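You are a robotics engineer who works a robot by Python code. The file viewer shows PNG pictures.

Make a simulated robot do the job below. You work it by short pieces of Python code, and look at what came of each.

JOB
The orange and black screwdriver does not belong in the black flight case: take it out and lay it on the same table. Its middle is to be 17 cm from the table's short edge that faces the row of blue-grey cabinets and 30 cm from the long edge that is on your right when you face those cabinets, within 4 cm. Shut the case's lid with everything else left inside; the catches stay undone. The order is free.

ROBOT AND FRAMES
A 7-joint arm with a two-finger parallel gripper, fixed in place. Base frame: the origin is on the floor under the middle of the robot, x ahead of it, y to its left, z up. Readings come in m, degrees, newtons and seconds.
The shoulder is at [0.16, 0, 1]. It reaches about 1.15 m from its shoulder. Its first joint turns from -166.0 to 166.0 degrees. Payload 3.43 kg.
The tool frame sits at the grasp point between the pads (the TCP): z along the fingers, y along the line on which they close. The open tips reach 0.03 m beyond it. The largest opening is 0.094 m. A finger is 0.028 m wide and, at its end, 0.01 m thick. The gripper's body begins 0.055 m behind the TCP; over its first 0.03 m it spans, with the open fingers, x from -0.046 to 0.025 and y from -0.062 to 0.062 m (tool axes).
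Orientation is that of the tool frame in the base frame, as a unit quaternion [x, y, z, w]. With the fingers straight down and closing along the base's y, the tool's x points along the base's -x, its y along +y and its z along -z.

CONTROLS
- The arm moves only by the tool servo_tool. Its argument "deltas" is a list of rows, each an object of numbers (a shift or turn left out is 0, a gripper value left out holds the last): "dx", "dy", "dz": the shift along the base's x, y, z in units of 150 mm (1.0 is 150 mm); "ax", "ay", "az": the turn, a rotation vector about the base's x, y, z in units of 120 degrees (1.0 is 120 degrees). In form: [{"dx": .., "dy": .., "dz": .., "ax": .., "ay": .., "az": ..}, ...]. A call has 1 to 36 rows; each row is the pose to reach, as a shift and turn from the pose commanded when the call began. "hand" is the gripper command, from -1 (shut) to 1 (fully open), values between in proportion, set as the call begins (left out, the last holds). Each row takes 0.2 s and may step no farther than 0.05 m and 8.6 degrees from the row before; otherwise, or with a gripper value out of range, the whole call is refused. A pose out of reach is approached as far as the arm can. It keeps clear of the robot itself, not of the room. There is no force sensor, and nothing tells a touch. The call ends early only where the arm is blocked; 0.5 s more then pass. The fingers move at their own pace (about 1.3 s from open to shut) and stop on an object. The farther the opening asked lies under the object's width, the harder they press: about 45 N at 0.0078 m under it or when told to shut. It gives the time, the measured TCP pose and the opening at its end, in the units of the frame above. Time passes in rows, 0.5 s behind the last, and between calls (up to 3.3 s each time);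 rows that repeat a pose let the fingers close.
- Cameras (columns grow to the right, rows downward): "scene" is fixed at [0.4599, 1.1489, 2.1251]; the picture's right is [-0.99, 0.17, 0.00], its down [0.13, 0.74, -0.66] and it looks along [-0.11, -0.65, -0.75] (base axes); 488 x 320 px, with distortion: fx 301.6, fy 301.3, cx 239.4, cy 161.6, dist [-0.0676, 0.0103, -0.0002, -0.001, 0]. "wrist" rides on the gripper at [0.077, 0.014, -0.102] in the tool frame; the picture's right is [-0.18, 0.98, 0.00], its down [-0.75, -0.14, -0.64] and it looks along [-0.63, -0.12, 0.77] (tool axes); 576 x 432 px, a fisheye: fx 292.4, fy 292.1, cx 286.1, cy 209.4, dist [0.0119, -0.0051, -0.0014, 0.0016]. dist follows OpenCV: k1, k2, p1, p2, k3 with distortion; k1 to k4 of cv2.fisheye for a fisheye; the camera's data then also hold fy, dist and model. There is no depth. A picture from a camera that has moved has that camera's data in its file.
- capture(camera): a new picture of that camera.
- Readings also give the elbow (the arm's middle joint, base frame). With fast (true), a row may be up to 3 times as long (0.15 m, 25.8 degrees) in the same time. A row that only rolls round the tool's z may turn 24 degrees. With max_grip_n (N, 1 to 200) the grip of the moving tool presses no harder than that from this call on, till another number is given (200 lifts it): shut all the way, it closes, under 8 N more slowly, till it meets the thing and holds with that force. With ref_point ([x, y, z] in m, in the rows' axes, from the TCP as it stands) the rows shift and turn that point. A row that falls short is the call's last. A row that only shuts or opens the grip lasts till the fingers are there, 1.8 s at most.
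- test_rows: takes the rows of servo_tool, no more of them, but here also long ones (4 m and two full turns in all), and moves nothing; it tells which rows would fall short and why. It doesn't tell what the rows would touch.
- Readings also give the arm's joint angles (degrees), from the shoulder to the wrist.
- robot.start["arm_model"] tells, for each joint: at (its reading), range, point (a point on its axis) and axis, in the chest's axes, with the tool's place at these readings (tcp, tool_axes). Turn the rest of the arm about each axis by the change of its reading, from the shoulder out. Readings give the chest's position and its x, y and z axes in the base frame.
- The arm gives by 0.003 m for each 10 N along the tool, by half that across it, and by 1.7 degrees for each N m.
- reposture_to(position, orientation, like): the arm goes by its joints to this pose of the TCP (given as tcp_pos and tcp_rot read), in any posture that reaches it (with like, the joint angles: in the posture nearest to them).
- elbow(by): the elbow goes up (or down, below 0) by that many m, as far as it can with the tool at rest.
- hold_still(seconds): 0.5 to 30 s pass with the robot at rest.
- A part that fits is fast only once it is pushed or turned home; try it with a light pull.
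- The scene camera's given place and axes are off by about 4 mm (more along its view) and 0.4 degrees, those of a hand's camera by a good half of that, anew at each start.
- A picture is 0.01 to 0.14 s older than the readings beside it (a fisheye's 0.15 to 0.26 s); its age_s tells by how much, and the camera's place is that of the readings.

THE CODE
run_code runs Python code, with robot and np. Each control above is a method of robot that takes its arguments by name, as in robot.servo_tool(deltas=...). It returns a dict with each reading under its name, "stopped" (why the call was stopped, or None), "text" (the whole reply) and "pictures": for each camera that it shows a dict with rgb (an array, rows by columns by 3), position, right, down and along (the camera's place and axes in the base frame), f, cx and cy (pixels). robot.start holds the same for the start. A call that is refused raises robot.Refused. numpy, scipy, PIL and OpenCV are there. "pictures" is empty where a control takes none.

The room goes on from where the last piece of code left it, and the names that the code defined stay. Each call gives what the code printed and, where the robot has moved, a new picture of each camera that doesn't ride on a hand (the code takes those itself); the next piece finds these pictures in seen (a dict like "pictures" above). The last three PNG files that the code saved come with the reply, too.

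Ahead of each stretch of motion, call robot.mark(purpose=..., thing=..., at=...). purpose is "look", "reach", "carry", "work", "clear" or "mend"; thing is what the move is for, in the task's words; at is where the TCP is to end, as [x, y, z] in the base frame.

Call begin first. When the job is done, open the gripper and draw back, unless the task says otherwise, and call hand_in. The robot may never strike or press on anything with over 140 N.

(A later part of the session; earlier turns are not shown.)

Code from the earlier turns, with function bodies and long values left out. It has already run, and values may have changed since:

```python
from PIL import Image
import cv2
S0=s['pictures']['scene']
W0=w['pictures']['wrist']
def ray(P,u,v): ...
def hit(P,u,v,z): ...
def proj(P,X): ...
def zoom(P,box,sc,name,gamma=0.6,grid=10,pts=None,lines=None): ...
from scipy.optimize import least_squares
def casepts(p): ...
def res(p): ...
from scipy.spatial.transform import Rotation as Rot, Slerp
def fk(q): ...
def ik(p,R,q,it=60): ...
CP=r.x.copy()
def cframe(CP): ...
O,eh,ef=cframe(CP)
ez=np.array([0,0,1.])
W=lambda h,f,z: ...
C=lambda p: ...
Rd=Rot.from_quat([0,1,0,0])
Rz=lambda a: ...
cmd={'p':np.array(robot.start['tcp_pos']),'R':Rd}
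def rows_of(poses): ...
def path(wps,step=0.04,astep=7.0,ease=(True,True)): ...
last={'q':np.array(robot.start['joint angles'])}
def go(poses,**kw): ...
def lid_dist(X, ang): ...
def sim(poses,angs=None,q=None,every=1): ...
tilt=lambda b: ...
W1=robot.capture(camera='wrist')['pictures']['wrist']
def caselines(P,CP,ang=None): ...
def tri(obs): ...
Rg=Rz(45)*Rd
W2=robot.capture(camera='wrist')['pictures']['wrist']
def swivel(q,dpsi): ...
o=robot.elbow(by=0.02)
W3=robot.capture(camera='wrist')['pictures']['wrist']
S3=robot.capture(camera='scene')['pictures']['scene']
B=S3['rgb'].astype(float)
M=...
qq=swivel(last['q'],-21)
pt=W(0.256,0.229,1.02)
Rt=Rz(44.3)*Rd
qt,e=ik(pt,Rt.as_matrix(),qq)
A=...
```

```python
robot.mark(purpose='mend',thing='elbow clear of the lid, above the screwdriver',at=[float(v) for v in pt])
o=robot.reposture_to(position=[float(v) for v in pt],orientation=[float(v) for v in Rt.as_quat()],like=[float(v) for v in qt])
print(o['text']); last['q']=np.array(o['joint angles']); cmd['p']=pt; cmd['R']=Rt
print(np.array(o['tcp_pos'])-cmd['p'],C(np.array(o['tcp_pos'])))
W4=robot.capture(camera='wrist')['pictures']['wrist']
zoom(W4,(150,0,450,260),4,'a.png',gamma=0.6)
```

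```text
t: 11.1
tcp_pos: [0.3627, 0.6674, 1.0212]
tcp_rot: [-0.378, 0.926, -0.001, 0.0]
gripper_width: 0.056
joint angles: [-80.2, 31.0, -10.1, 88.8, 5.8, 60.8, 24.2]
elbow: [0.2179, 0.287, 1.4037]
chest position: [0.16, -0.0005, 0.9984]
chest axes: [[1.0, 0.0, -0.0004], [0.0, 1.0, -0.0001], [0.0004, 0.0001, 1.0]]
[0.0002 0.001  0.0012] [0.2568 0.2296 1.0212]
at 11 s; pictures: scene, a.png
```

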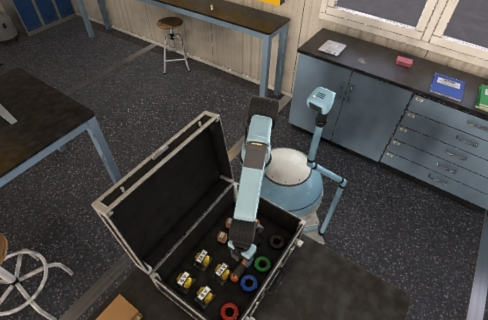

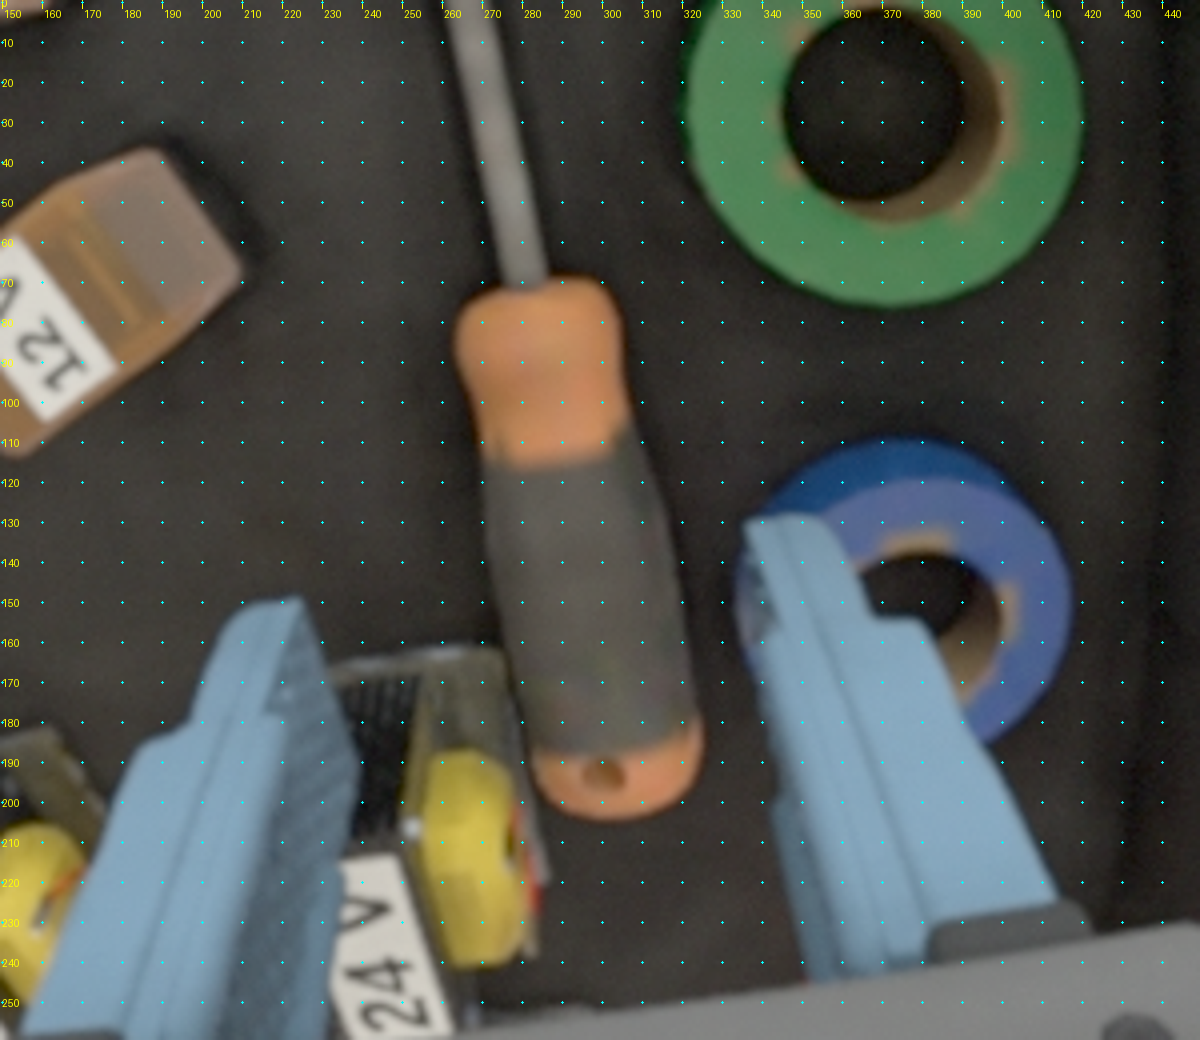

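```python
def seg_contour(P,cond,seed):
    im=cv2.GaussianBlur(P['rgb'].astype(np.float32),(0,0),0.8)
    im=cv2.resize(im,None,fx=4,fy=4,interpolation=cv2.INTER_CUBIC)
    m=cond(im).astype(np.uint8)
    cs,_=cv2.findContours(m,cv2.RETR_EXTERNAL,cv2.CHAIN_APPROX_NONE)
    cs=[c for c in cs if cv2.pointPolygonTest(c,(seed[0]*4.,seed[1]*4.),False)>0]
    return (cs[0][:,0,:]+.5)/4-.5
g3=seg_contour(W3,lambda im:im[...,1]-im[...,0]>18,(354,57)); g4=seg_contour(W4,lambda im:im[...,1]-im[...,0]>18,(372,65))
def circ(P,g,z):
    g=g[g[:,1]>3][::4]; X=np.array([C(hit(P,u,v,z))[:2] for u,v in g])
    s=np.linalg.lstsq(np.c_[2*X,np.ones(len(X))],(X**2).sum(1),rcond=None)[0]; return s[:2],np.sqrt(s[2]+s[0]**2+s[1]**2)
for z in (0.90,0.91,0.92,0.93): print(z,circ(W3,g3,z),circ(W4,g4,z))
for k,(a,b) in {'hole':((296.5,163),(300.3,193)),'trfoot':((274.5,138),(274.5,161.5)),'lab':((253.5,176),(248,213.3)),'rel':((201.3,74),(178.3,91.5)),'rel2':((186.5,85.5),(160.8,105)),'relbase':((224.5,58),(210,67)),'trL':((177.5,155),(161.5,181.5))}.items():
    X,e=tri([(W3,a),(W4,b)]); print(k,C(X),e)
for uv in [(263,85),(305,82),(270,114),(308.5,108),(272,148),(318.5,140),(282.5,190),(325,184),(302,204.5),(281.5,71)]: print(uv,C(hit(W4,*uv,0.917)))
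# fingertip check
o_=robot.capture(camera='wrist'); 
Rm=Rot.from_quat(o['tcp_rot']).as_matrix(); pm=np.array(o['tcp_pos'])
for s in (-1,1):
    print([proj(W4,pm+Rm@np.array([xx,s*0.028,0.03]))[0].round(1).tolist() for xx in (0.014,0.008,0,-0.014)])
```

```text
0.9 (array([0.2105, 0.2976]), np.float64(0.030011646927018368)) (array([0.2102, 0.3018]), np.float64(0.0312375927045357))
0.91 (array([0.2093, 0.2956]), np.float64(0.02890297877308646)) (array([0.2089, 0.2991]), np.float64(0.029833024687244518))
0.92 (array([0.2081, 0.2936]), np.float64(0.027794310619150216)) (array([0.2076, 0.2965]), np.float64(0.028428456669953864))
0.93 (array([0.2069, 0.2916]), np.float64(0.02668564246521742)) (array([0.2062, 0.2939]), np.float64(0.027023888652662285))
hole [0.3119 0.2275 0.9457] [[0.8, -0.1], [-1.0, 0.1]]
trfoot [0.2976 0.2096 0.9167] [[0.9, 0.0], [-1.1, -0.1]]
lab [0.3003 0.1933 0.9746] [[0.4, 0.1], [-0.5, -0.1]]
rel [0.2123 0.1754 0.9668] [[-0.0, -0.0], [0.0, 0.0]]
rel2 [0.2175 0.1614 0.9655] [[-0.3, -0.4], [0.3, 0.4]]
relbase [0.2115 0.183  0.9175] [[-0.2, -0.4], [0.3, 0.4]]
trL [0.2908 0.1113 0.925 ] [[0.3, 0.2], [-0.3, -0.2]]
(263, 85) [0.2334 0.2161 0.917 ]
(305, 82) [0.237  0.2456 0.917 ]
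(270, 114) [0.2565 0.216  0.917 ]
(308.5, 108) [0.2572 0.2448 0.917 ]
(272, 148) [0.2851 0.2112 0.917 ]
(318.5, 140) [0.2849 0.2483 0.917 ]
(282.5, 190) [0.327  0.2112 0.917 ]
(325, 184) [0.3277 0.2483 0.917 ]
(302, 204.5) [0.3463 0.2252 0.917 ]
(281.5, 71) [0.2259 0.2309 0.917 ]
[[229.4, 147.5], [232.6, 157.5], [236.8, 170.2], [243.7, 190.9]]
[[339.6, 129.1], [340.7, 139.8], [342.0, 153.5], [343.9, 175.8]]
at 11 s; pictures: none, as the robot has not moved
```

```python
def circ(P,g,z,c0=(0.207,0.295)):
    g=g[g[:,1]>3][::3]; X=np.array([C(hit(P,u,v,z))[:2] for u,v in g])
    X=X[np.linalg.norm(X-c0,axis=1)>0.028]
    s=np.linalg.lstsq(np.c_[2*X,np.ones(len(X))],(X**2).sum(1),rcond=None)[0]; rr=np.sqrt(s[2]+s[0]**2+s[1]**2)
    return s[:2].round(4),rr.round(5),np.std(np.linalg.norm(X-s[:2],axis=1)).round(5)
for z in (0.91,0.92,0.93,0.94): print(z,circ(W3,g3,z),circ(W4,g4,z))
# dense alignment of top-down maps: scale between the two views for the handle's top and tape
def ortho(P,z,h0=0.17,h1=0.35,f0=0.15,f1=0.34,res=0.0005):
    hs=np.arange(h0,h1,res); fs=np.arange(f0,f1,res); Hh,Ff=np.meshgrid(hs,fs,indexing='ij')
    X=O+Hh.reshape(-1,1)*eh+Ff.reshape(-1,1)*ef+z*ez
    uv=proj(P,X).astype(np.float32).reshape(len(hs),len(fs),2)
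    return cv2.remap(P['rgb'],uv[...,0],uv[...,1],cv2.INTER_CUBIC)
for z in (0.92,0.93,0.94):
    print(z,'hole-neck',np.linalg.norm(hit(W3,296.5,163,z)-hit(W3,281,61.5,z-0.015)),np.linalg.norm(hit(W4,300.3,193,z)-hit(W4,281.5,71,z-0.015)), 'S',np.linalg.norm(hit(S0,233.8,274.8,z)-hit(S0,247.3,259,z-0.015)),'W1',np.linalg.norm(hit(W1,366,48.3,z)-hit(W1,363.5,8,z-0.015)))
# tape centre spacing: scene versus wrist
for z in (0.91,0.92,0.93,0.94):
    print(z,'green-blue S',np.linalg.norm(hit(S0,262.3,263.6,z)-hit(S0,248.5,282,z)),'W3',np.linalg.norm(hit(W3,354,26.5,z)-hit(W3,361.5,135,z)))
for z in (0.945,0.955,0.965,0.975):
    print(z,'labels r2-t24b S',np.linalg.norm(hit(S0,236.7,243,z-.005)-hit(S0,221.3,269,z)),'W3',np.linalg.norm(hit(W3,184,66.5,z-.005)-hit(W3,249.5,200,z)),'W1',np.linalg.norm(hit(W1,335,6,z-.005)-hit(W1,348,61,z)))
a=ortho(W3,0.925); b=ortho(W4,0.925)
Image.fromarray((np.clip(np.concatenate([a,b,(a//2+b//2)],1)/255.,0,1)**0.6*255).astype(np.uint8)).save('a.png')
```

```text
0.91 (array([0.2059, 0.2958]), np.float64(0.03505), np.float64(0.00018)) (array([0.2067, 0.2981]), np.float64(0.03467), np.float64(0.00349))
0.92 (array([0.2049, 0.2938]), np.float64(0.03371), np.float64(0.00017)) (array([0.2038, 0.2967]), np.float64(0.03471), np.float64(0.00021))
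0.93 (array([0.2038, 0.2918]), np.float64(0.03236), np.float64(0.00017)) (array([0.2027, 0.2941]), np.float64(0.03299), np.float64(0.0002))
0.94 (array([0.2026, 0.2898]), np.float64(0.031), np.float64(0.00015)) (array([0.2013, 0.2913]), np.float64(0.03121), np.float64(0.00019))
0.92 hole-neck 0.10016950759515636 0.10358953027160546 S 0.09308722436066308 W1 0.095533566888184
0.93 hole-neck 0.09615405821069721 0.09841871719829384 S 0.0923784001320821 W1 0.09397505082351233
0.94 hole-neck 0.09214280400166856 0.09325439139587344 S 0.09166973262932022 W1 0.09241725319111178
0.91 green-blue S 0.09628414046611894 W3 0.10662603645677614
0.92 green-blue S 0.0954917436225167 W3 0.10253604656583733
0.93 green-blue S 0.09469934677891434 W3 0.09844605667489846
0.94 green-blue S 0.09390694993531201 W3 0.0943560667839596
0.945 labels r2-t24b S 0.13011103922173267 W3 0.14009170222635908 W1 0.13167439255800775
0.955 labels r2-t24b S 0.12902808182557549 W3 0.13387831906072267 W1 0.12945934057648215
0.965 labels r2-t24b S 0.12794513887735526 W3 0.1276654034712518 W1 0.127244346030541
0.975 labels r2-t24b S 0.12686221074707113 W3 0.121453027214382 W1 0.12502941197273398
at 11 s; pictures: a.png
```

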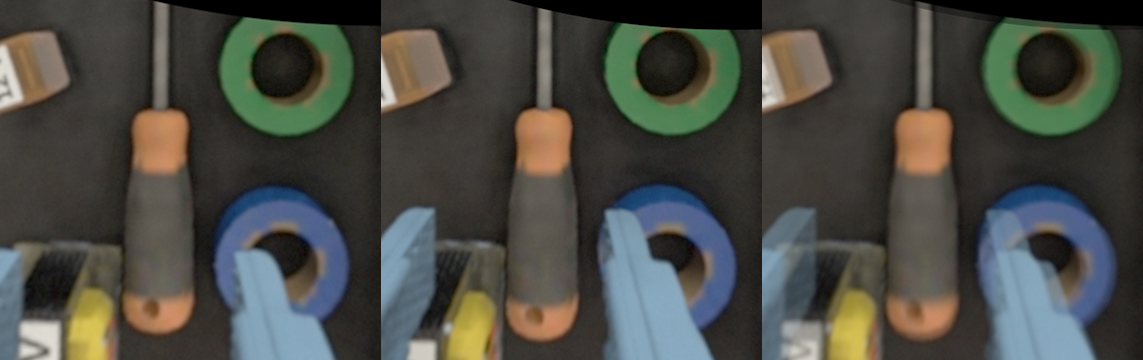

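```python
S4=robot.capture(camera='scene')['pictures']['scene']
PICS=dict(S0=S0,W0=W0,W1=W1,W2=W2,W3=W3,W4=W4,S4=S4)
def corr(P,rv,dp):
    B=np.stack([P['right'],P['down'],P['along']],1); u_,_,vt=np.linalg.svd(B); B=u_@vt
    B2=B@Rot.from_rotvec(rv).as_matrix(); Q=dict(P); Q['right'],Q['down'],Q['along']=B2.T; Q['position']=P['position']+B@dp; return Q
OBS={'red':dict(S0=(229,311),W1=(390.5,87)),
'blue':dict(S0=(248.5,282),W1=(391,38.5),W3=(361.5,135)),
't24a':dict(S0=(200.8,255.5),W1=(302.3,68)),
't24b':dict(S0=(221.3,269),W1=(348,61),W3=(249.5,200)),
't6a':dict(S0=(183,278),W1=(309,109.5)),'t6b':dict(S0=(203.7,292.5),W1=(350,103)),
'r1':dict(S0=(221.8,234.3),W1=(296.7,13.3)),'r2':dict(S0=(236.7,243),W1=(335,6),W3=(184,66.5)),
'hole':dict(S0=(233.8,274.8),W1=(366,48.3),W3=(296.5,163),W4=(300.3,193)),
'neck':dict(S0=(247.3,259),W1=(363.5,8),W3=(281,61.5),W4=(281.5,71)),
'green':dict(S0=(262.3,263.6),W3=tuple(proj(W3,W(0.2026,0.2898,0.94))[0]),W4=tuple(proj(W4,W(0.2013,0.2913,0.94))[0])),
'trfoot':dict(W1=(354.5,38),W3=(274.5,138),W4=(274.5,161.5)),
'lab':dict(W1=(352.5,49.5),W3=(253.5,176),W4=(248,213.3)),
'rel':dict(W3=(201.3,74),W4=(178.3,91.5)),'rel2':dict(W3=(186.5,85.5),W4=(160.8,105)),'relbase':dict(W3=(224.5,58),W4=(210,67)),
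'trL':dict(W1=(308,43),W3=(177.5,155),W4=(161.5,181.5)),
'pin':dict(S0=(199.3,122.3),W1=(28,104)),'tabA':dict(S0=(166.3,145),W1=(120.5,226.5)),'cornB':dict(S0=(151.5,273.5),W1=(286,155.5))}
zoom(S0,(100,95,140,140),20,'a.png',gamma=0.7,grid=5,pts=[proj(S0,np.array(robot.start['tcp_pos'])+np.array([xx,yy,-0.03]))[0] for xx in (-0.014,0.014) for yy in (-0.047,0.047,0.057,-0.057)])
Rm=Rot.from_quat(o['tcp_rot']).as_matrix(); pm=np.array(o['tcp_pos'])
zoom(S4,(220,230,270,280),18,'b.png',gamma=0.7,grid=5,pts=[proj(S4,pm+Rm@np.array([xx,yy,0.03]))[0] for xx in (-0.014,0.014) for yy in (-0.028,0.028,0.038,-0.038)])
```

```text
at 11 s; pictures: a.png, b.png
```

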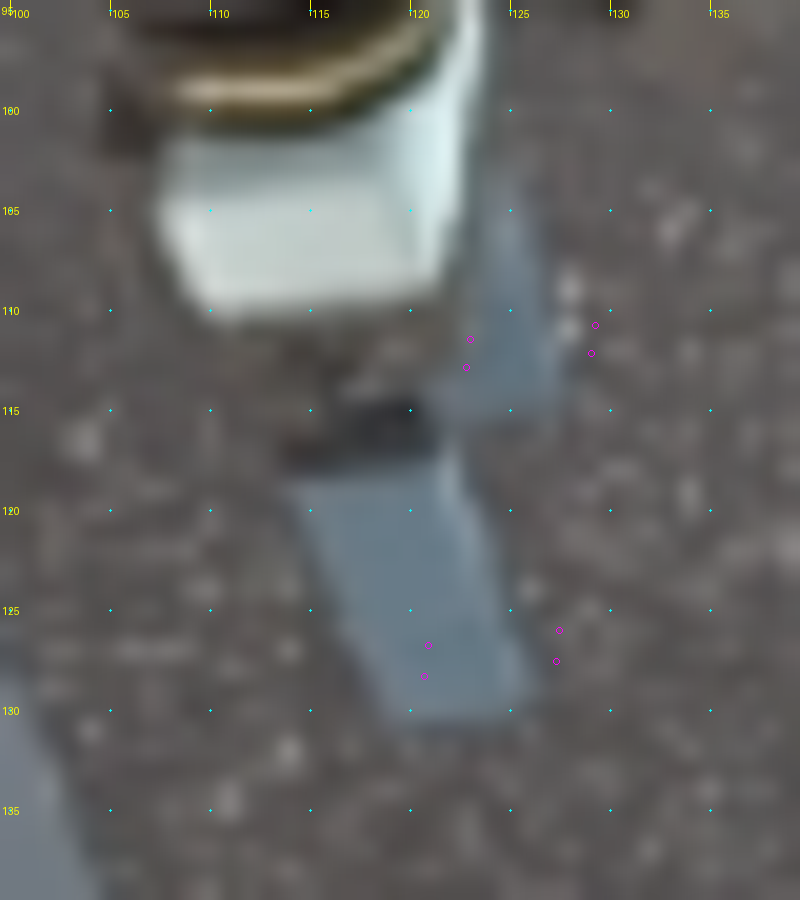

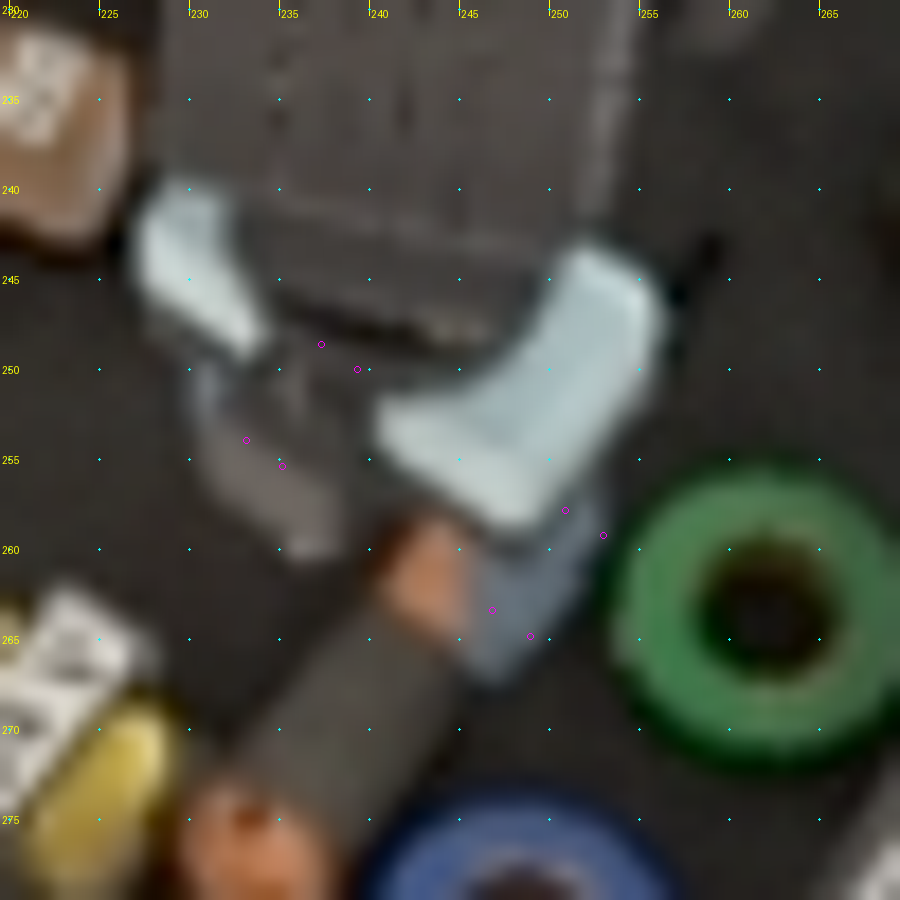

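```python
ps=np.array(robot.start['tcp_pos'])
KN=[('S0',ps+[0.014,0.057,-0.03],(119.2,131.0),0.8),('S0',ps+[-0.014,0.057,-0.03],(126.2,130.3),0.8),('S0',ps+[-0.014,-0.047,-0.03],(127.7,115.2),0.8),
('S4',pm+Rm@np.array([-0.014,0.038,0.03]),(247,267.7),0.9),
('W4',pm+Rm@np.array([0.014,-0.028,0.03]),(225,149),2.0),('W4',pm+Rm@np.array([0.014,0.028,0.03]),(335.5,130),2.0)]
names=list(OBS); wn=['W0','W1','W3','W4']
def cams(x):
    out={}
    for k in ('S0','S4'): out[k]=corr(PICS[k],x[0:3],x[3:6])
    for i,k in enumerate(wn): out[k]=corr(PICS[k],x[6:9]+x[15+6*i:18+6*i],x[9:12]+x[18+6*i:21+6*i])
    return out
NP=15+6*len(wn)
def shift(X,x):
    c0=W(0.26,0.18,0); return c0+Rot.from_rotvec([0,0,x[14]]).apply(X-c0)+np.array([x[12],x[13],0])
def resb(x):
    cs=cams(x); R=[x[0:3]/np.radians(0.35),x[3:6]/np.array([0.004,0.004,0.006]),x[6:9]/np.radians(0.22),x[9:12]/0.0022,x[12:14]/0.003,[x[14]/0.005]]
    for i in range(len(wn)): R+=[x[15+6*i:18+6*i]/np.radians(0.08),x[18+6*i:21+6*i]/0.0005]
    for j,n in enumerate(names):
        X=x[NP+3*j:NP+3*j+3]
        for k,uv in OBS[n].items():
            R.append((proj(cs[k],shift(X,x) if k in('W3','W4','S4') else X)[0]-uv)/(0.4 if k[0]=='S' else 0.7))
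    for k,X,uv,s in KN: R.append((proj(cs[k],X)[0]-uv)/s)
    return np.concatenate(R)
x0=np.concatenate([np.zeros(NP)]+[tri([(PICS[k],uv) for k,uv in OBS[n].items()])[0] for n in names])
rb=least_squares(resb,x0,loss='soft_l1',x_scale=1e-3); xb=rb.x
print(rb.cost,len(rb.fun)-len(x0)); print('scene',np.degrees(xb[:3]),xb[3:6],'wrist',np.degrees(xb[6:9]),xb[9:12],'shift',xb[12:15])
cov=np.linalg.inv(rb.jac.T@rb.jac); sd=np.sqrt(np.diag(cov))
for j,n in enumerate(names): print(n,C(shift(xb[NP+3*j:NP+3*j+3],xb)),sd[NP+3*j:NP+3*j+3])
CS=cams(xb)
for uv in [(263,85),(305,82),(270,114),(308.5,108),(272,148),(318.5,140),(282.5,190),(325,184),(302,204.5),(281.5,71)]: print(uv,C(hit(CS['W4'],*uv,0.93)))
print('tapes',[C(hit(CS['W4'],*uv,0.938)) for uv in [(372,76.5),(321,28),(382,119),(333.5,158)]])
for z in (0.88,0.89,0.9,0.91):
    a=hit(CS['S0'],137,267,z); b=hit(CS['S0'],87,319,z)
    uv=proj(CS['W0'],[a+(b-a)*t for t in np.linspace(-1,2,50)]); print(z,[np.interp(v,uv[:,1],uv[:,0]).round(1) for v in (10,30,52,80)])
```

```text
16.433477520098286 54
scene [ 0.3994  0.2232 -0.0394] [ 0.001  -0.0029 -0.0026] wrist [0.0796 0.0311 0.0656] [ 0.0023 -0.0005 -0.0002] shift [-0.0001  0.0018 -0.0012]
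red [0.4301 0.2947 0.9326] [0.0023 0.0024 0.0039]
blue [0.2989 0.2924 0.9337] [0.002  0.0022 0.0032]
t24a [0.3309 0.0841 0.9698] [0.0027 0.0022 0.0041]
t24b [0.3282 0.1842 0.9675] [0.0021 0.002  0.0028]
t6a [0.4427 0.0848 0.9686] [0.0023 0.0021 0.0037]
t6b [0.4394 0.184  0.9692] [0.0023 0.0022 0.0037]
r1 [0.2067 0.0934 0.9691] [0.002  0.0019 0.0039]
r2 [0.2025 0.1681 0.9675] [0.0019 0.0019 0.0031]
hole [0.312  0.2303 0.9448] [0.002  0.002  0.0028]
neck [0.2225 0.2338 0.9315] [0.0019 0.0019 0.004 ]
green [0.2025 0.2956 0.9304] [0.0021 0.0021 0.0041]
trfoot [0.297  0.2124 0.9168] [0.0027 0.0024 0.0049]
lab [0.301  0.1954 0.9728] [0.0027 0.0021 0.0035]
rel [0.2106 0.181  0.9741] [0.0035 0.0021 0.0073]
rel2 [0.2159 0.1666 0.9708] [0.0038 0.0022 0.007 ]
relbase [0.2088 0.1901 0.9339] [0.0047 0.0023 0.0148]
trL [0.2952 0.1086 0.9158] [0.0027 0.002  0.0033]
pin [ 0.0747 -0.0871  1.4105] [0.0021 0.0022 0.0024]
tabA [ 0.2219 -0.11    1.4036] [0.0022 0.0015 0.0019]
cornB [0.5109 0.0097 1.0429] [0.0055 0.0032 0.0055]
(263, 85) [0.2299 0.22   0.93  ]
(305, 82) [0.2332 0.2475 0.93  ]
(270, 114) [0.2514 0.22   0.93  ]
(308.5, 108) [0.2521 0.2468 0.93  ]
(272, 148) [0.278  0.2155 0.93  ]
(318.5, 140) [0.2779 0.2501 0.93  ]
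(282.5, 190) [0.3171 0.2154 0.93  ]
(325, 184) [0.3177 0.2501 0.93  ]
(302, 204.5) [0.3351 0.2285 0.93  ]
(281.5, 71) [0.2229 0.2339 0.93  ]
tapes [array([0.2334, 0.2907, 0.938 ]), array([0.1982, 0.2628, 0.938 ]), array([0.2646, 0.2958, 0.938 ]), array([0.2902, 0.2587, 0.938 ])]
0.88 [np.float64(507.2), np.float64(520.2), np.float64(533.2), np.float64(547.7)]
0.89 [np.float64(512.4), np.float64(525.1), np.float64(537.7), np.float64(551.8)]
0.9 [np.float64(517.7), np.float64(530.0), np.float64(542.2), np.float64(555.9)]
0.91 [np.float64(523.0), np.float64(535.0), np.float64(546.8), np.float64(560.1)]
at 11 s; pictures: none, as the robot has not moved
```

```python
pg=W(0.258,0.2325,0.949)
robot.mark(purpose='reach',thing='orange and black screwdriver',at=[float(v) for v in pg])
p3=path([(W(0.2575,0.232,0.99),Rt),(pg,Rt)],step=0.02)
o=go(p3,hand=0.04)
W5=robot.capture(camera='wrist')['pictures']['wrist']
zoom(W5,(130,0,470,280),4,'a.png',gamma=0.6)
```

```text
t: 12.8
tcp_pos: [0.3614, 0.67, 0.9485]
tcp_rot: [-0.378, 0.926, -0.001, 0.0]
gripper_width: 0.0489
joint angles: [-79.6, 35.0, -9.0, 91.8, 6.2, 53.7, 24.0]
elbow: [0.2257, 0.3129, 1.3848]
joints allow a turn about the tool's z of: [190.0, -240.0]
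chest position: [0.16, -0.0005, 0.9984]
chest axes: [[1.0, 0.0, -0.0004], [0.0, 1.0, -0.0001], [0.0004, 0.0001, 1.0]]
err [-0.0001 -0.0003 -0.0005] [-0.11 -0.04  0.11] case coords [0.2577 0.2323 0.9485]
at 13 s; pictures: scene, a.png
```

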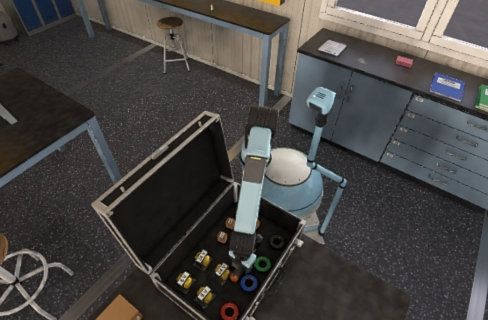

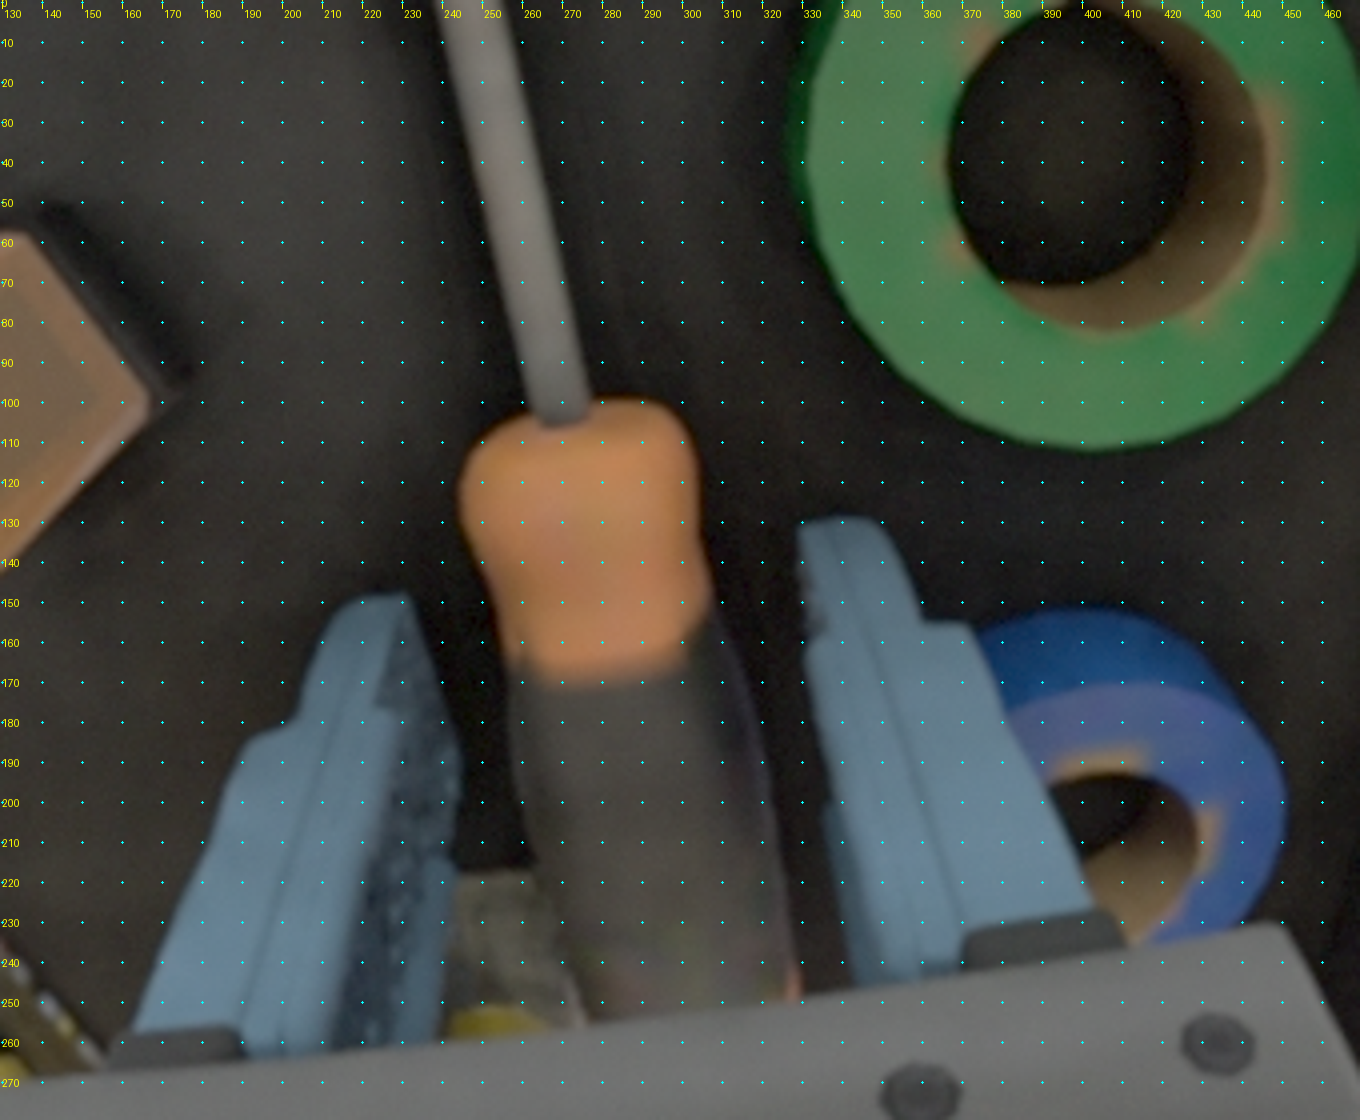

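```python
cw=lambda P: corr(P,xb[6:9],xb[9:12]); csn=lambda P: corr(P,xb[0:3],xb[3:6])
for k,(a,b,c_) in {'neck':((281,61.5),(281.5,71),(270,104.5)),'trfoot':((274.5,138),(274.5,161.5),(262,217.5)),'band':((286,97),(288,115),(280,170))}.items():
    X,e=tri([(CS['W3'],a),(CS['W4'],b),(cw(W5),c_)]); print(k,C(X),e)
SC=csn(S0); ztab=0.898
# table edges from the scene picture
g=cv2.GaussianBlur(S0['rgb'].astype(np.float32),(0,0),0.7)
E1=np.array([hit(SC,*p,ztab) for p in [(303,233),(325,246.5),(350,261),(380,279.5),(408,296)]])
E2=np.array([hit(SC,*p,ztab) for p in [(409.5,300),(407,310),(404,319)]])
print(E1,E2)
d1=E1[-1]-E1[0]; d1/=np.linalg.norm(d1); print('short edge dir',np.degrees(np.arctan2(d1[1],d1[0])))
a=hit(SC,137,267,ztab); b=hit(SC,87,319,ztab); dl=(b-a)/np.linalg.norm(b-a); print('long dir',np.degrees(np.arctan2(dl[1],dl[0])))
corner=hit(SC,410.3,297.5,ztab); nl=np.array([dl[1],-dl[0],0]); print('corner',corner,'width',(a-corner)@nl)
target=corner+0.17*dl+0.30*nl; print('target',target,C(target),proj(SC,target))
print('tip',C(hit(SC,259.7,242.7,0.925)),'butt',C(hit(SC,232.3,280.5,0.931)))
zoom(S0,(260,200,440,320),7,'c.png',gamma=0.5,grid=0,pts=[proj(SC,target)[0]],lines=[proj(SC,[corner+nl*t for t in np.linspace(0,0.6,10)]),proj(SC,[corner+dl*t for t in np.linspace(0,0.3,10)])])
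```

```text
neck [0.2235 0.2338 0.9277] [[0.8, 0.2], [0.1, 0.1], [-1.7, -0.4]]
trfoot [0.2977 0.2121 0.9153] [[0.3, 0.1], [-0.6, -0.3], [0.3, 0.2]]
band [0.2517 0.2326 0.9379] [[0.9, 0.0], [0.0, 0.1], [-1.6, -0.2]]
[[ 0.0586  0.553   0.898 ]
 [-0.0175  0.634   0.898 ]
 [-0.1007  0.7178  0.898 ]
 [-0.193   0.8174  0.898 ]
 [-0.2758  0.9025  0.898 ]] [[-0.2739  0.9181  0.898 ]
 [-0.2445  0.9511  0.898 ]
 [-0.2162  0.9791  0.898 ]]
short edge dir 133.7271109292171
long dir 44.61194015805764
corner [-0.2821  0.9099  0.898 ] width 0.984004909252011
target [0.0496 0.8157 0.898 ] [0.1401 0.5558 0.898 ] [[324.6561 290.4108]]
tip [0.1257 0.2343 0.925 ] butt [0.3284 0.2355 0.931 ]
at 13 s; pictures: c.png
```

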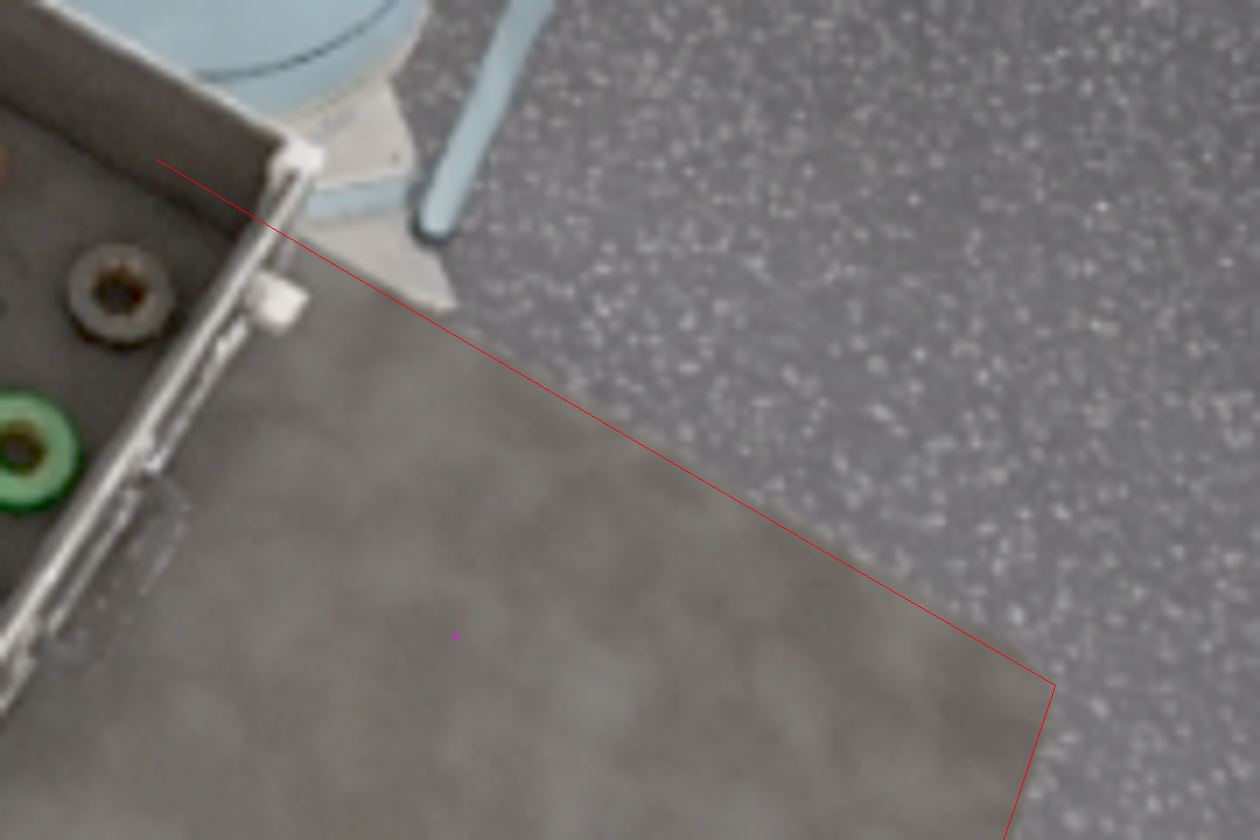

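```python
o=go([(cmd['p'],cmd['R'])],hand=-1,max_grip_n=30)
W6=robot.capture(camera='wrist')['pictures']['wrist']
zoom(W6,(130,0,470,280),4,'a.png',gamma=0.6)
pp=W(0.162,0.556,0.934)
p4=path([(W(0.258,0.234,1.02),Rt),(W(0.25,0.27,1.115),Rt),(W(0.21,0.41,1.135),Rt),(W(0.17,0.535,1.07),Rt),(W(0.162,0.556,0.99),Rt)],step=0.035)
q=sim(p4); print(robot.test_rows(deltas=rows_of(p4))['text'])
```

```text
t: 13.9
tcp_pos: [0.3613, 0.6697, 0.9485]
tcp_rot: [-0.378, 0.926, 0.0, 0.0]
gripper_width: 0.0315
joint angles: [-79.5, 35.1, -8.9, 91.8, 6.4, 53.8, 24.0]
elbow: [0.2257, 0.3129, 1.3848]
joints allow a turn about the tool's z of: [190.0, -240.0]
chest position: [0.1599, -0.0005, 0.9984]
chest axes: [[1.0, 0.0, -0.0003], [0.0, 1.0, 0.0], [0.0003, 0.0, 1.0]]
err [-0.0002 -0.0006 -0.0005] [0.   0.   0.11] case coords [0.2575 0.2322 0.9485]
0 [0.258 0.233 0.961] [-80.  35.  -9.  91.   6.  55.  24.] e0.0000 elb [0.22 0.31 1.39] lid d [0.16  0.156 0.233]
1 [0.258 0.233 0.984] [-80.  33.  -9.  90.   6.  57.  24.] e0.0000 elb [0.22 0.3  1.39] lid d [0.162 0.157 0.233]
2 [0.258 0.234 1.019] [-80.  32.  -9.  88.   6.  61.  25.] e0.0000 elb [0.22 0.29 1.4 ] lid d [0.166 0.157 0.234]
3 [0.257 0.239 1.053] [-80.  30. -10.  86.   5.  65.  25.] e0.0000 elb [0.22 0.28 1.41] lid d [0.17  0.16  0.239]
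4 [0.255 0.25  1.086] [-81.  29. -10.  83.   5.  68.  27.] e0.0000 elb [0.21 0.28 1.41] lid d [0.175 0.165 0.251]
5 [0.25  0.269 1.114] [-82.  29.  -9.  79.   5.  72.  28.] e0.0000 elb [0.2  0.28 1.41] lid d [0.182 0.173 0.273]
6 [0.242 0.301 1.124] [-85.  30.  -9.  76.   5.  74.  31.] e0.0000 elb [0.19 0.28 1.41] lid d [0.191 0.186 0.307]
7 [0.232 0.334 1.13 ] [-87.  31.  -9.  73.   5.  76.  34.] e0.0000 elb [0.18 0.29 1.4 ] lid d [0.199 0.199 0.34 ]
8 [0.223 0.368 1.133] [-89.  33.  -8.  70.   5.  77.  36.] e0.0000 elb [0.17 0.31 1.4 ] lid d [0.207 0.211 0.374]
9 [0.213 0.401 1.135] [-91.  35.  -8.  67.   5.  79.  39.] e0.0000 elb [0.16 0.32 1.39] lid d [0.215 0.223 0.407]
10 [0.203 0.434 1.132] [-93.  37.  -8.  64.   5.  80.  41.] e0.0000 elb [0.15 0.33 1.37] lid d [0.222 0.235 0.439]
11 [0.193 0.466 1.122] [-94.  39.  -7.  61.   5.  80.  44.] e0.0000 elb [0.14 0.35 1.36] lid d [0.228 0.247 0.469]
12 [0.183 0.496 1.106] [-96.  42.  -7.  58.   5.  80.  46.] e0.0000 elb [0.13 0.36 1.34] lid d [0.234 0.26  0.497]
13 [0.174 0.522 1.086] [-98.  44.  -7.  57.   5.  80.  48.] e0.0000 elb [0.12 0.37 1.33] lid d [0.239 0.272 0.523]
14 [0.168 0.541 1.058] [-99.  46.  -7.  56.   5.  78.  49.] e0.0000 elb [0.11 0.39 1.31] lid d [0.243 0.282 0.541]
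15 [0.164 0.552 1.025] [-99.  48.  -7.  58.   5.  75.  49.] e0.0000 elb [0.1  0.39 1.3 ] lid d [0.244 0.288 0.552]
16 [0.162 0.555 1.001] [-100.   49.   -6.   59.    5.   73.   49.] e0.0000 elb [0.1 0.4 1.3] lid d [0.245 0.291 0.555]
17 [0.162 0.556 0.99 ] [-100.   49.   -6.   59.    5.   72.   49.] e0.0000 elb [0.1  0.4  1.29] lid d [0.245 0.292 0.556]
every row is in reach
at 14 s; pictures: scene, a.png
```

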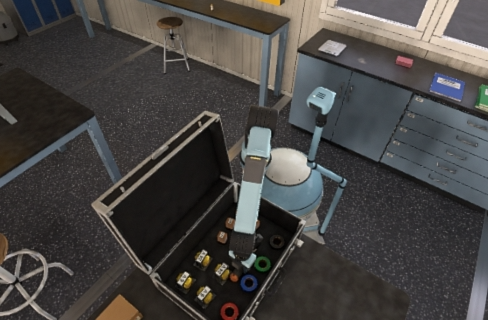

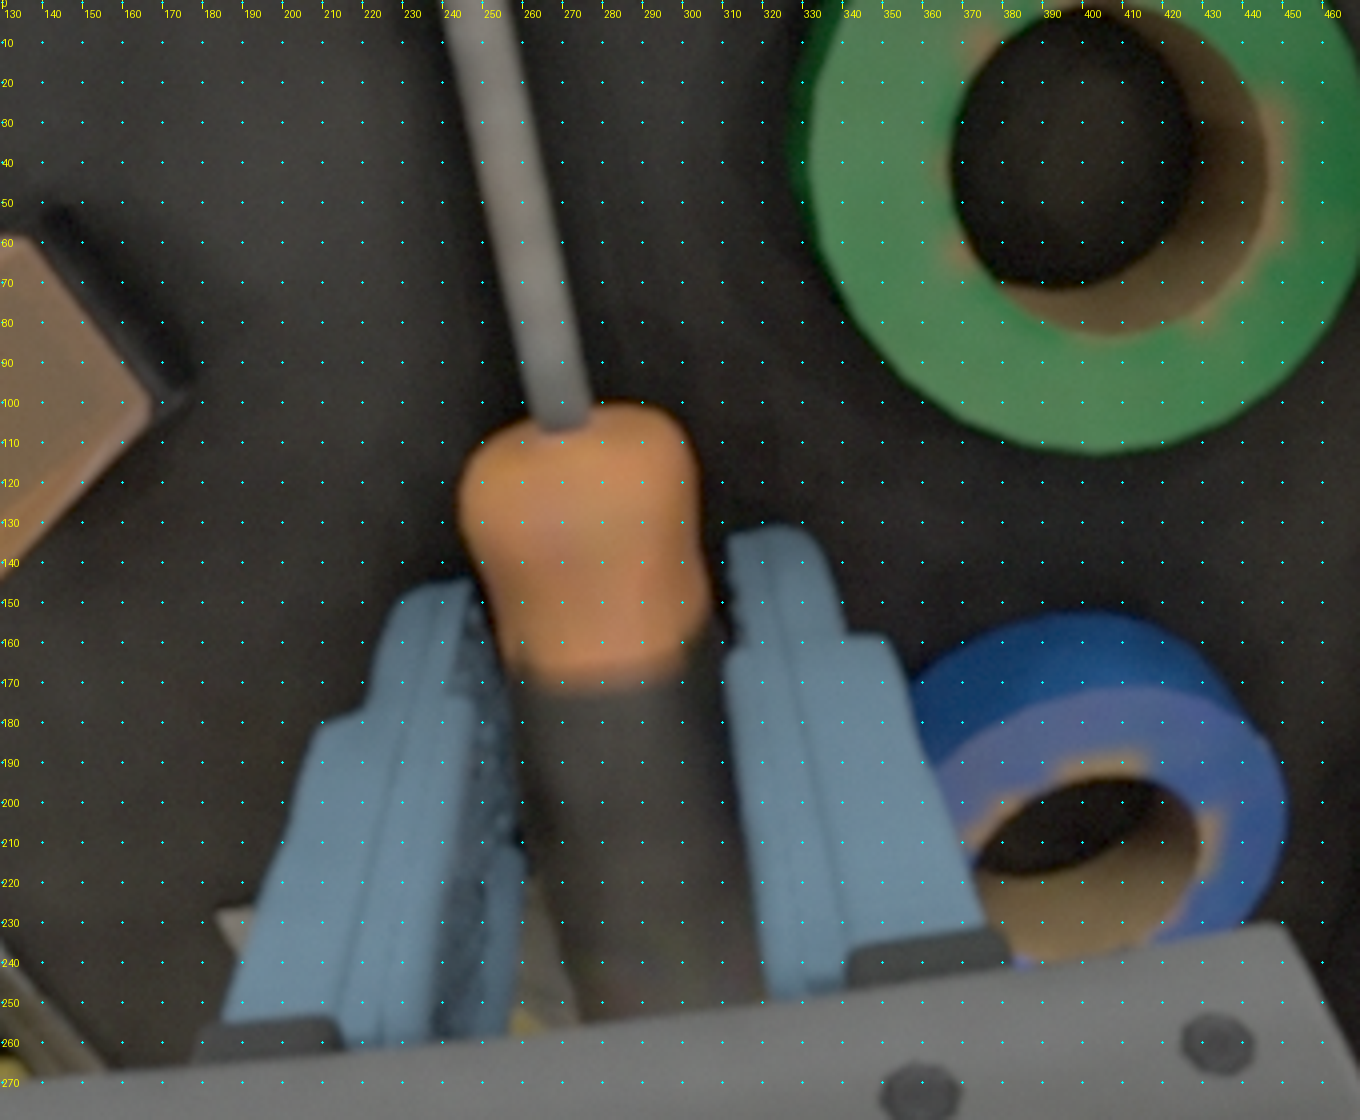

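```python
robot.mark(purpose='carry',thing='orange and black screwdriver',at=[float(v) for v in pp])
o=go(p4)
W7=robot.capture(camera='wrist')['pictures']['wrist']
S7=robot.capture(camera='scene')['pictures']['scene']
zoom(W7,(0,0,576,300),2,'a.png',gamma=0.7,grid=20)
zoom(W1,(470,10,576,150),8,'b.png',gamma=0.7,grid=10)
```

```text
t: 18.0
tcp_pos: [0.0649, 0.8314, 0.9894]
tcp_rot: [-0.379, 0.925, 0.0, 0.0]
gripper_width: 0.0315
joint angles: [-100.0, 49.1, -7.1, 59.4, 5.6, 71.8, 49.1]
elbow: [0.0952, 0.4005, 1.2948]
joints allow a turn about the tool's z of: [140.0, -250.0]
chest position: [0.1598, -0.0005, 0.9984]
chest axes: [[1.0, 0.0, -0.0002], [0.0, 1.0, -0.0001], [0.0002, 0.0001, 1.0]]
err [-0.      0.0001 -0.0006] [0.   0.   0.26] case coords [0.162  0.556  0.9894]
at 18 s; pictures: scene, a.png, b.png
```

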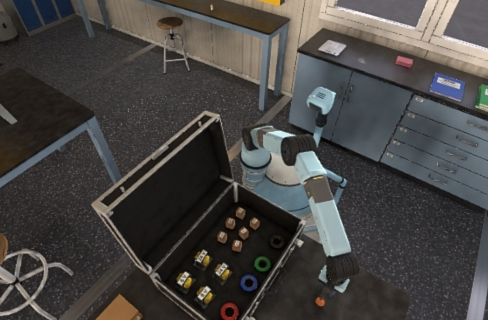

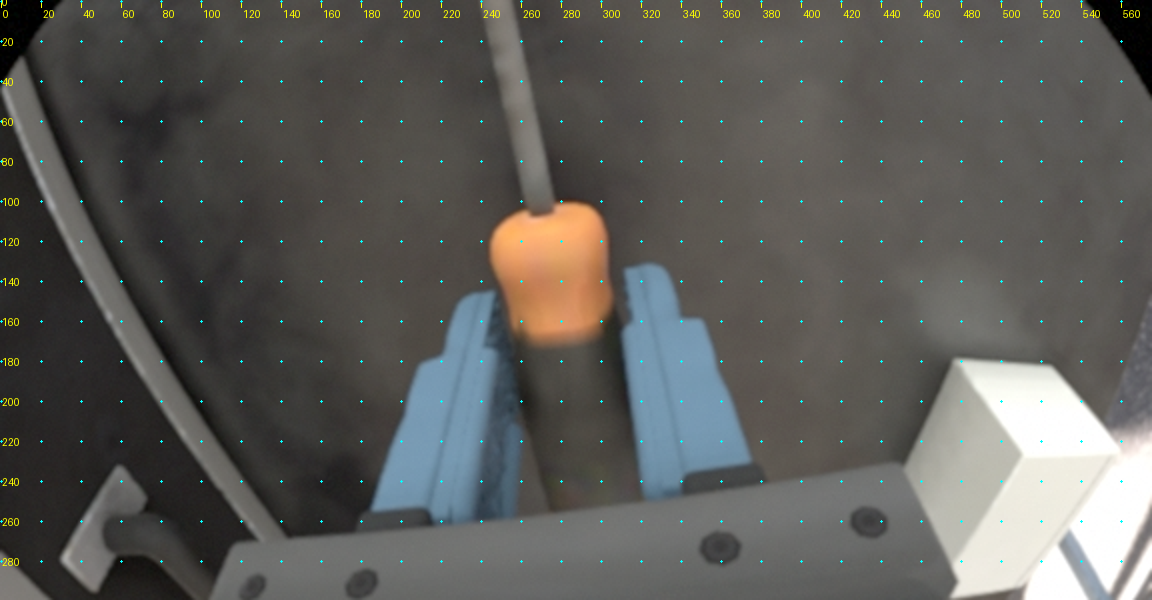

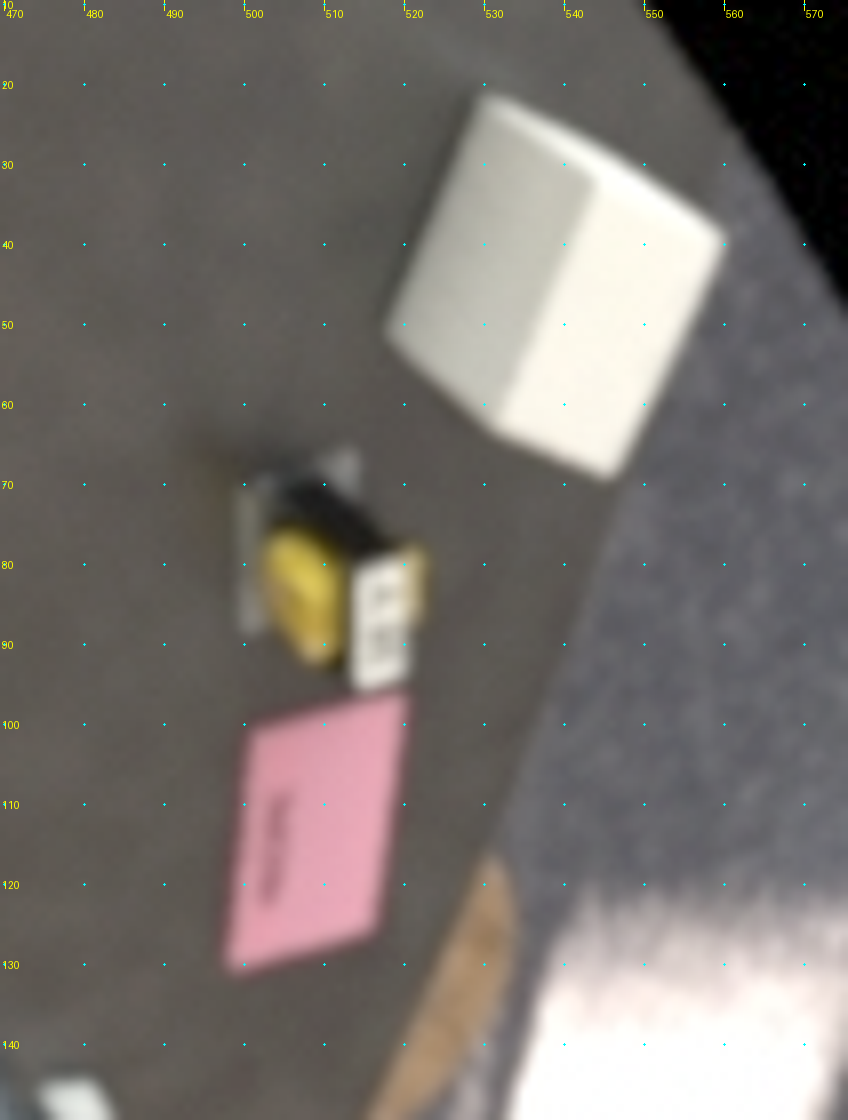

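```python
zoom(W7,(440,130,576,310),6,'a.png',gamma=0.7,grid=10)
zoom(W3,(520,130,576,290),7,'b.png',gamma=0.7,grid=10)
W7c=cw(W7)
for k,(a,b) in {'boxfoot':((529.5,20.8),(476.3,178.3)),'boxtop':((544.5,32),(511,227)),'boxtop2':((560.5,39),(559,225))}.items():
    X,e=tri([(CS['W1'],a),(W7c,b)]); print(k,C(X),e)
print('long edge W1',[C(hit(CS['W1'],*p,0.898)) for p in [(547.5,70),(540,92),(532,115),(559,31)]])
print('long edge W7',[C(hit(W7c,*p,0.898)) for p in [(575,148),(553,205)]])
print('corner',C(corner))
```

```text
boxfoot [0.2428 0.7192 0.8969] [[0.2, 0.1], [-0.4, -0.3]]
boxtop [0.2463 0.7209 0.9598] [[-0.0, -0.0], [0.0, 0.0]]
boxtop2 [0.2564 0.786  0.9636] [[-0.7, -0.1], [2.2, 0.4]]
long edge W1 [array([0.3945, 0.8535, 0.898 ]), array([0.4802, 0.8547, 0.898 ]), array([0.5778, 0.8601, 0.898 ]), array([0.2558, 0.8525, 0.898 ])]
long edge W7 [array([0.2215, 0.8563, 0.898 ]), array([0.3002, 0.8539, 0.898 ])]
corner [-0.028   0.8568  0.898 ]
at 18 s; pictures: a.png, b.png
```

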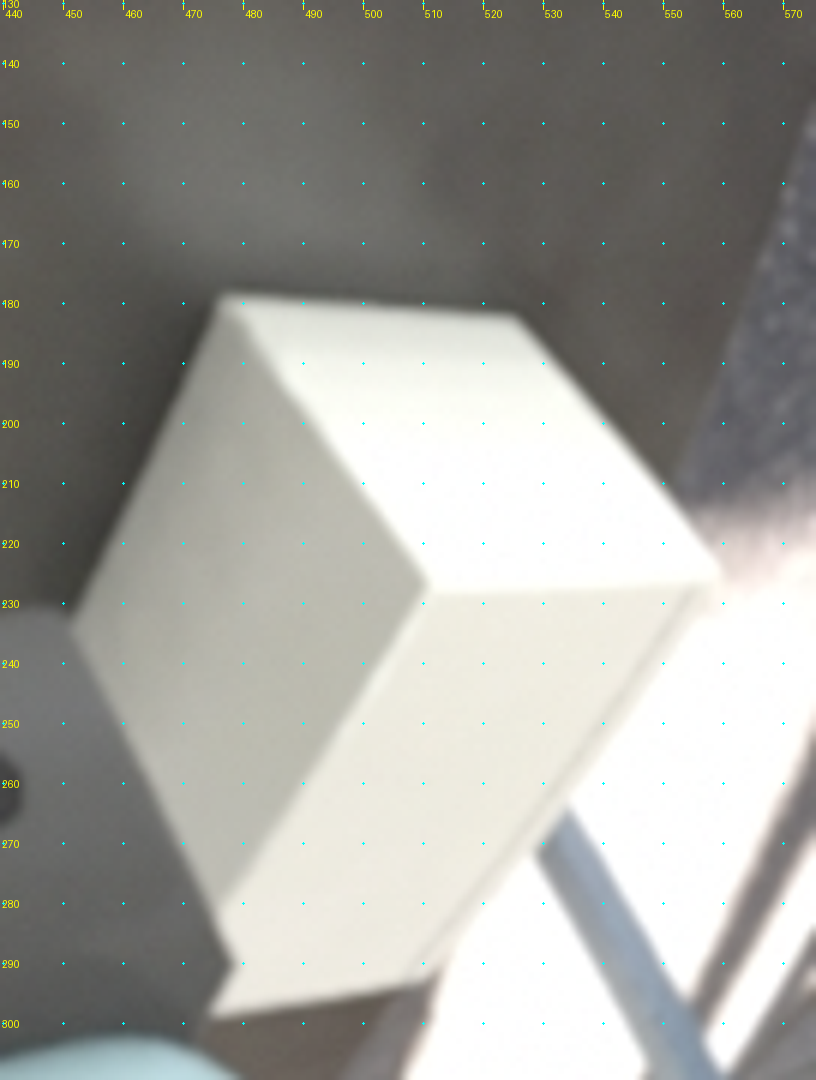

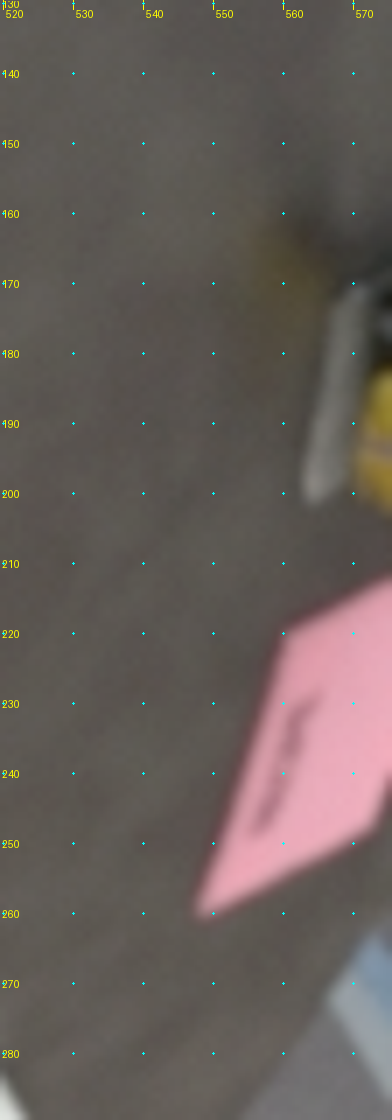

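```python
pp=W(0.162,0.555,0.9325)
robot.mark(purpose='carry',thing='orange and black screwdriver',at=[float(v) for v in pp])
p5=[(W(0.162,0.555,z),Rt) for z in (0.981,0.965,0.950,0.940,0.935,0.9325)]
o=go(p5)
W8=robot.capture(camera='wrist')['pictures']['wrist']
robot.mark(purpose='clear',thing='orange and black screwdriver',at=[float(v) for v in pp])
o=go([(cmd['p'],cmd['R'])],hand=0.15)
W9=robot.capture(camera='wrist')['pictures']['wrist']
zoom(W8,(130,0,470,280),3,'a.png',gamma=0.7)
zoom(W9,(130,0,470,280),3,'b.png',gamma=0.7)
```

```text
t: 19.4
tcp_pos: [0.0663, 0.8302, 0.9355]
tcp_rot: [-0.379, 0.926, 0.001, 0.0]
gripper_width: 0.0315
joint angles: [-99.7, 51.1, -6.5, 62.8, 5.6, 66.2, 48.9]
elbow: [0.0948, 0.4088, 1.2817]
joints allow a turn about the tool's z of: [140.0, -250.0]
chest position: [0.1598, -0.0006, 0.9984]
chest axes: [[1.0, 0.0, -0.0002], [0.0, 1.0, 0.0], [0.0002, 0.0, 1.0]]
err [ 0.0007 -0.0004  0.003 ] [0.11 0.04 0.22] case coords [0.1622 0.5542 0.9355]
t: 20.2
tcp_pos: [0.0653, 0.8303, 0.9334]
tcp_rot: [-0.379, 0.926, 0.001, 0.0]
gripper_width: 0.0546
joint angles: [-99.8, 51.1, -6.5, 63.1, 5.6, 65.9, 49.0]
elbow: [0.0924, 0.4104, 1.2803]
joints allow a turn about the tool's z of: [140.0, -250.0]
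chest position: [0.1598, -0.0005, 0.9984]
chest axes: [[1.0, 0.0, -0.0002], [0.0, 1.0, -0.0001], [0.0002, 0.0001, 1.0]]
err [-0.0003 -0.0003  0.0009] [0.11 0.04 0.22] case coords [0.1615 0.555  0.9334]
at 20 s; pictures: scene, a.png, b.png
```

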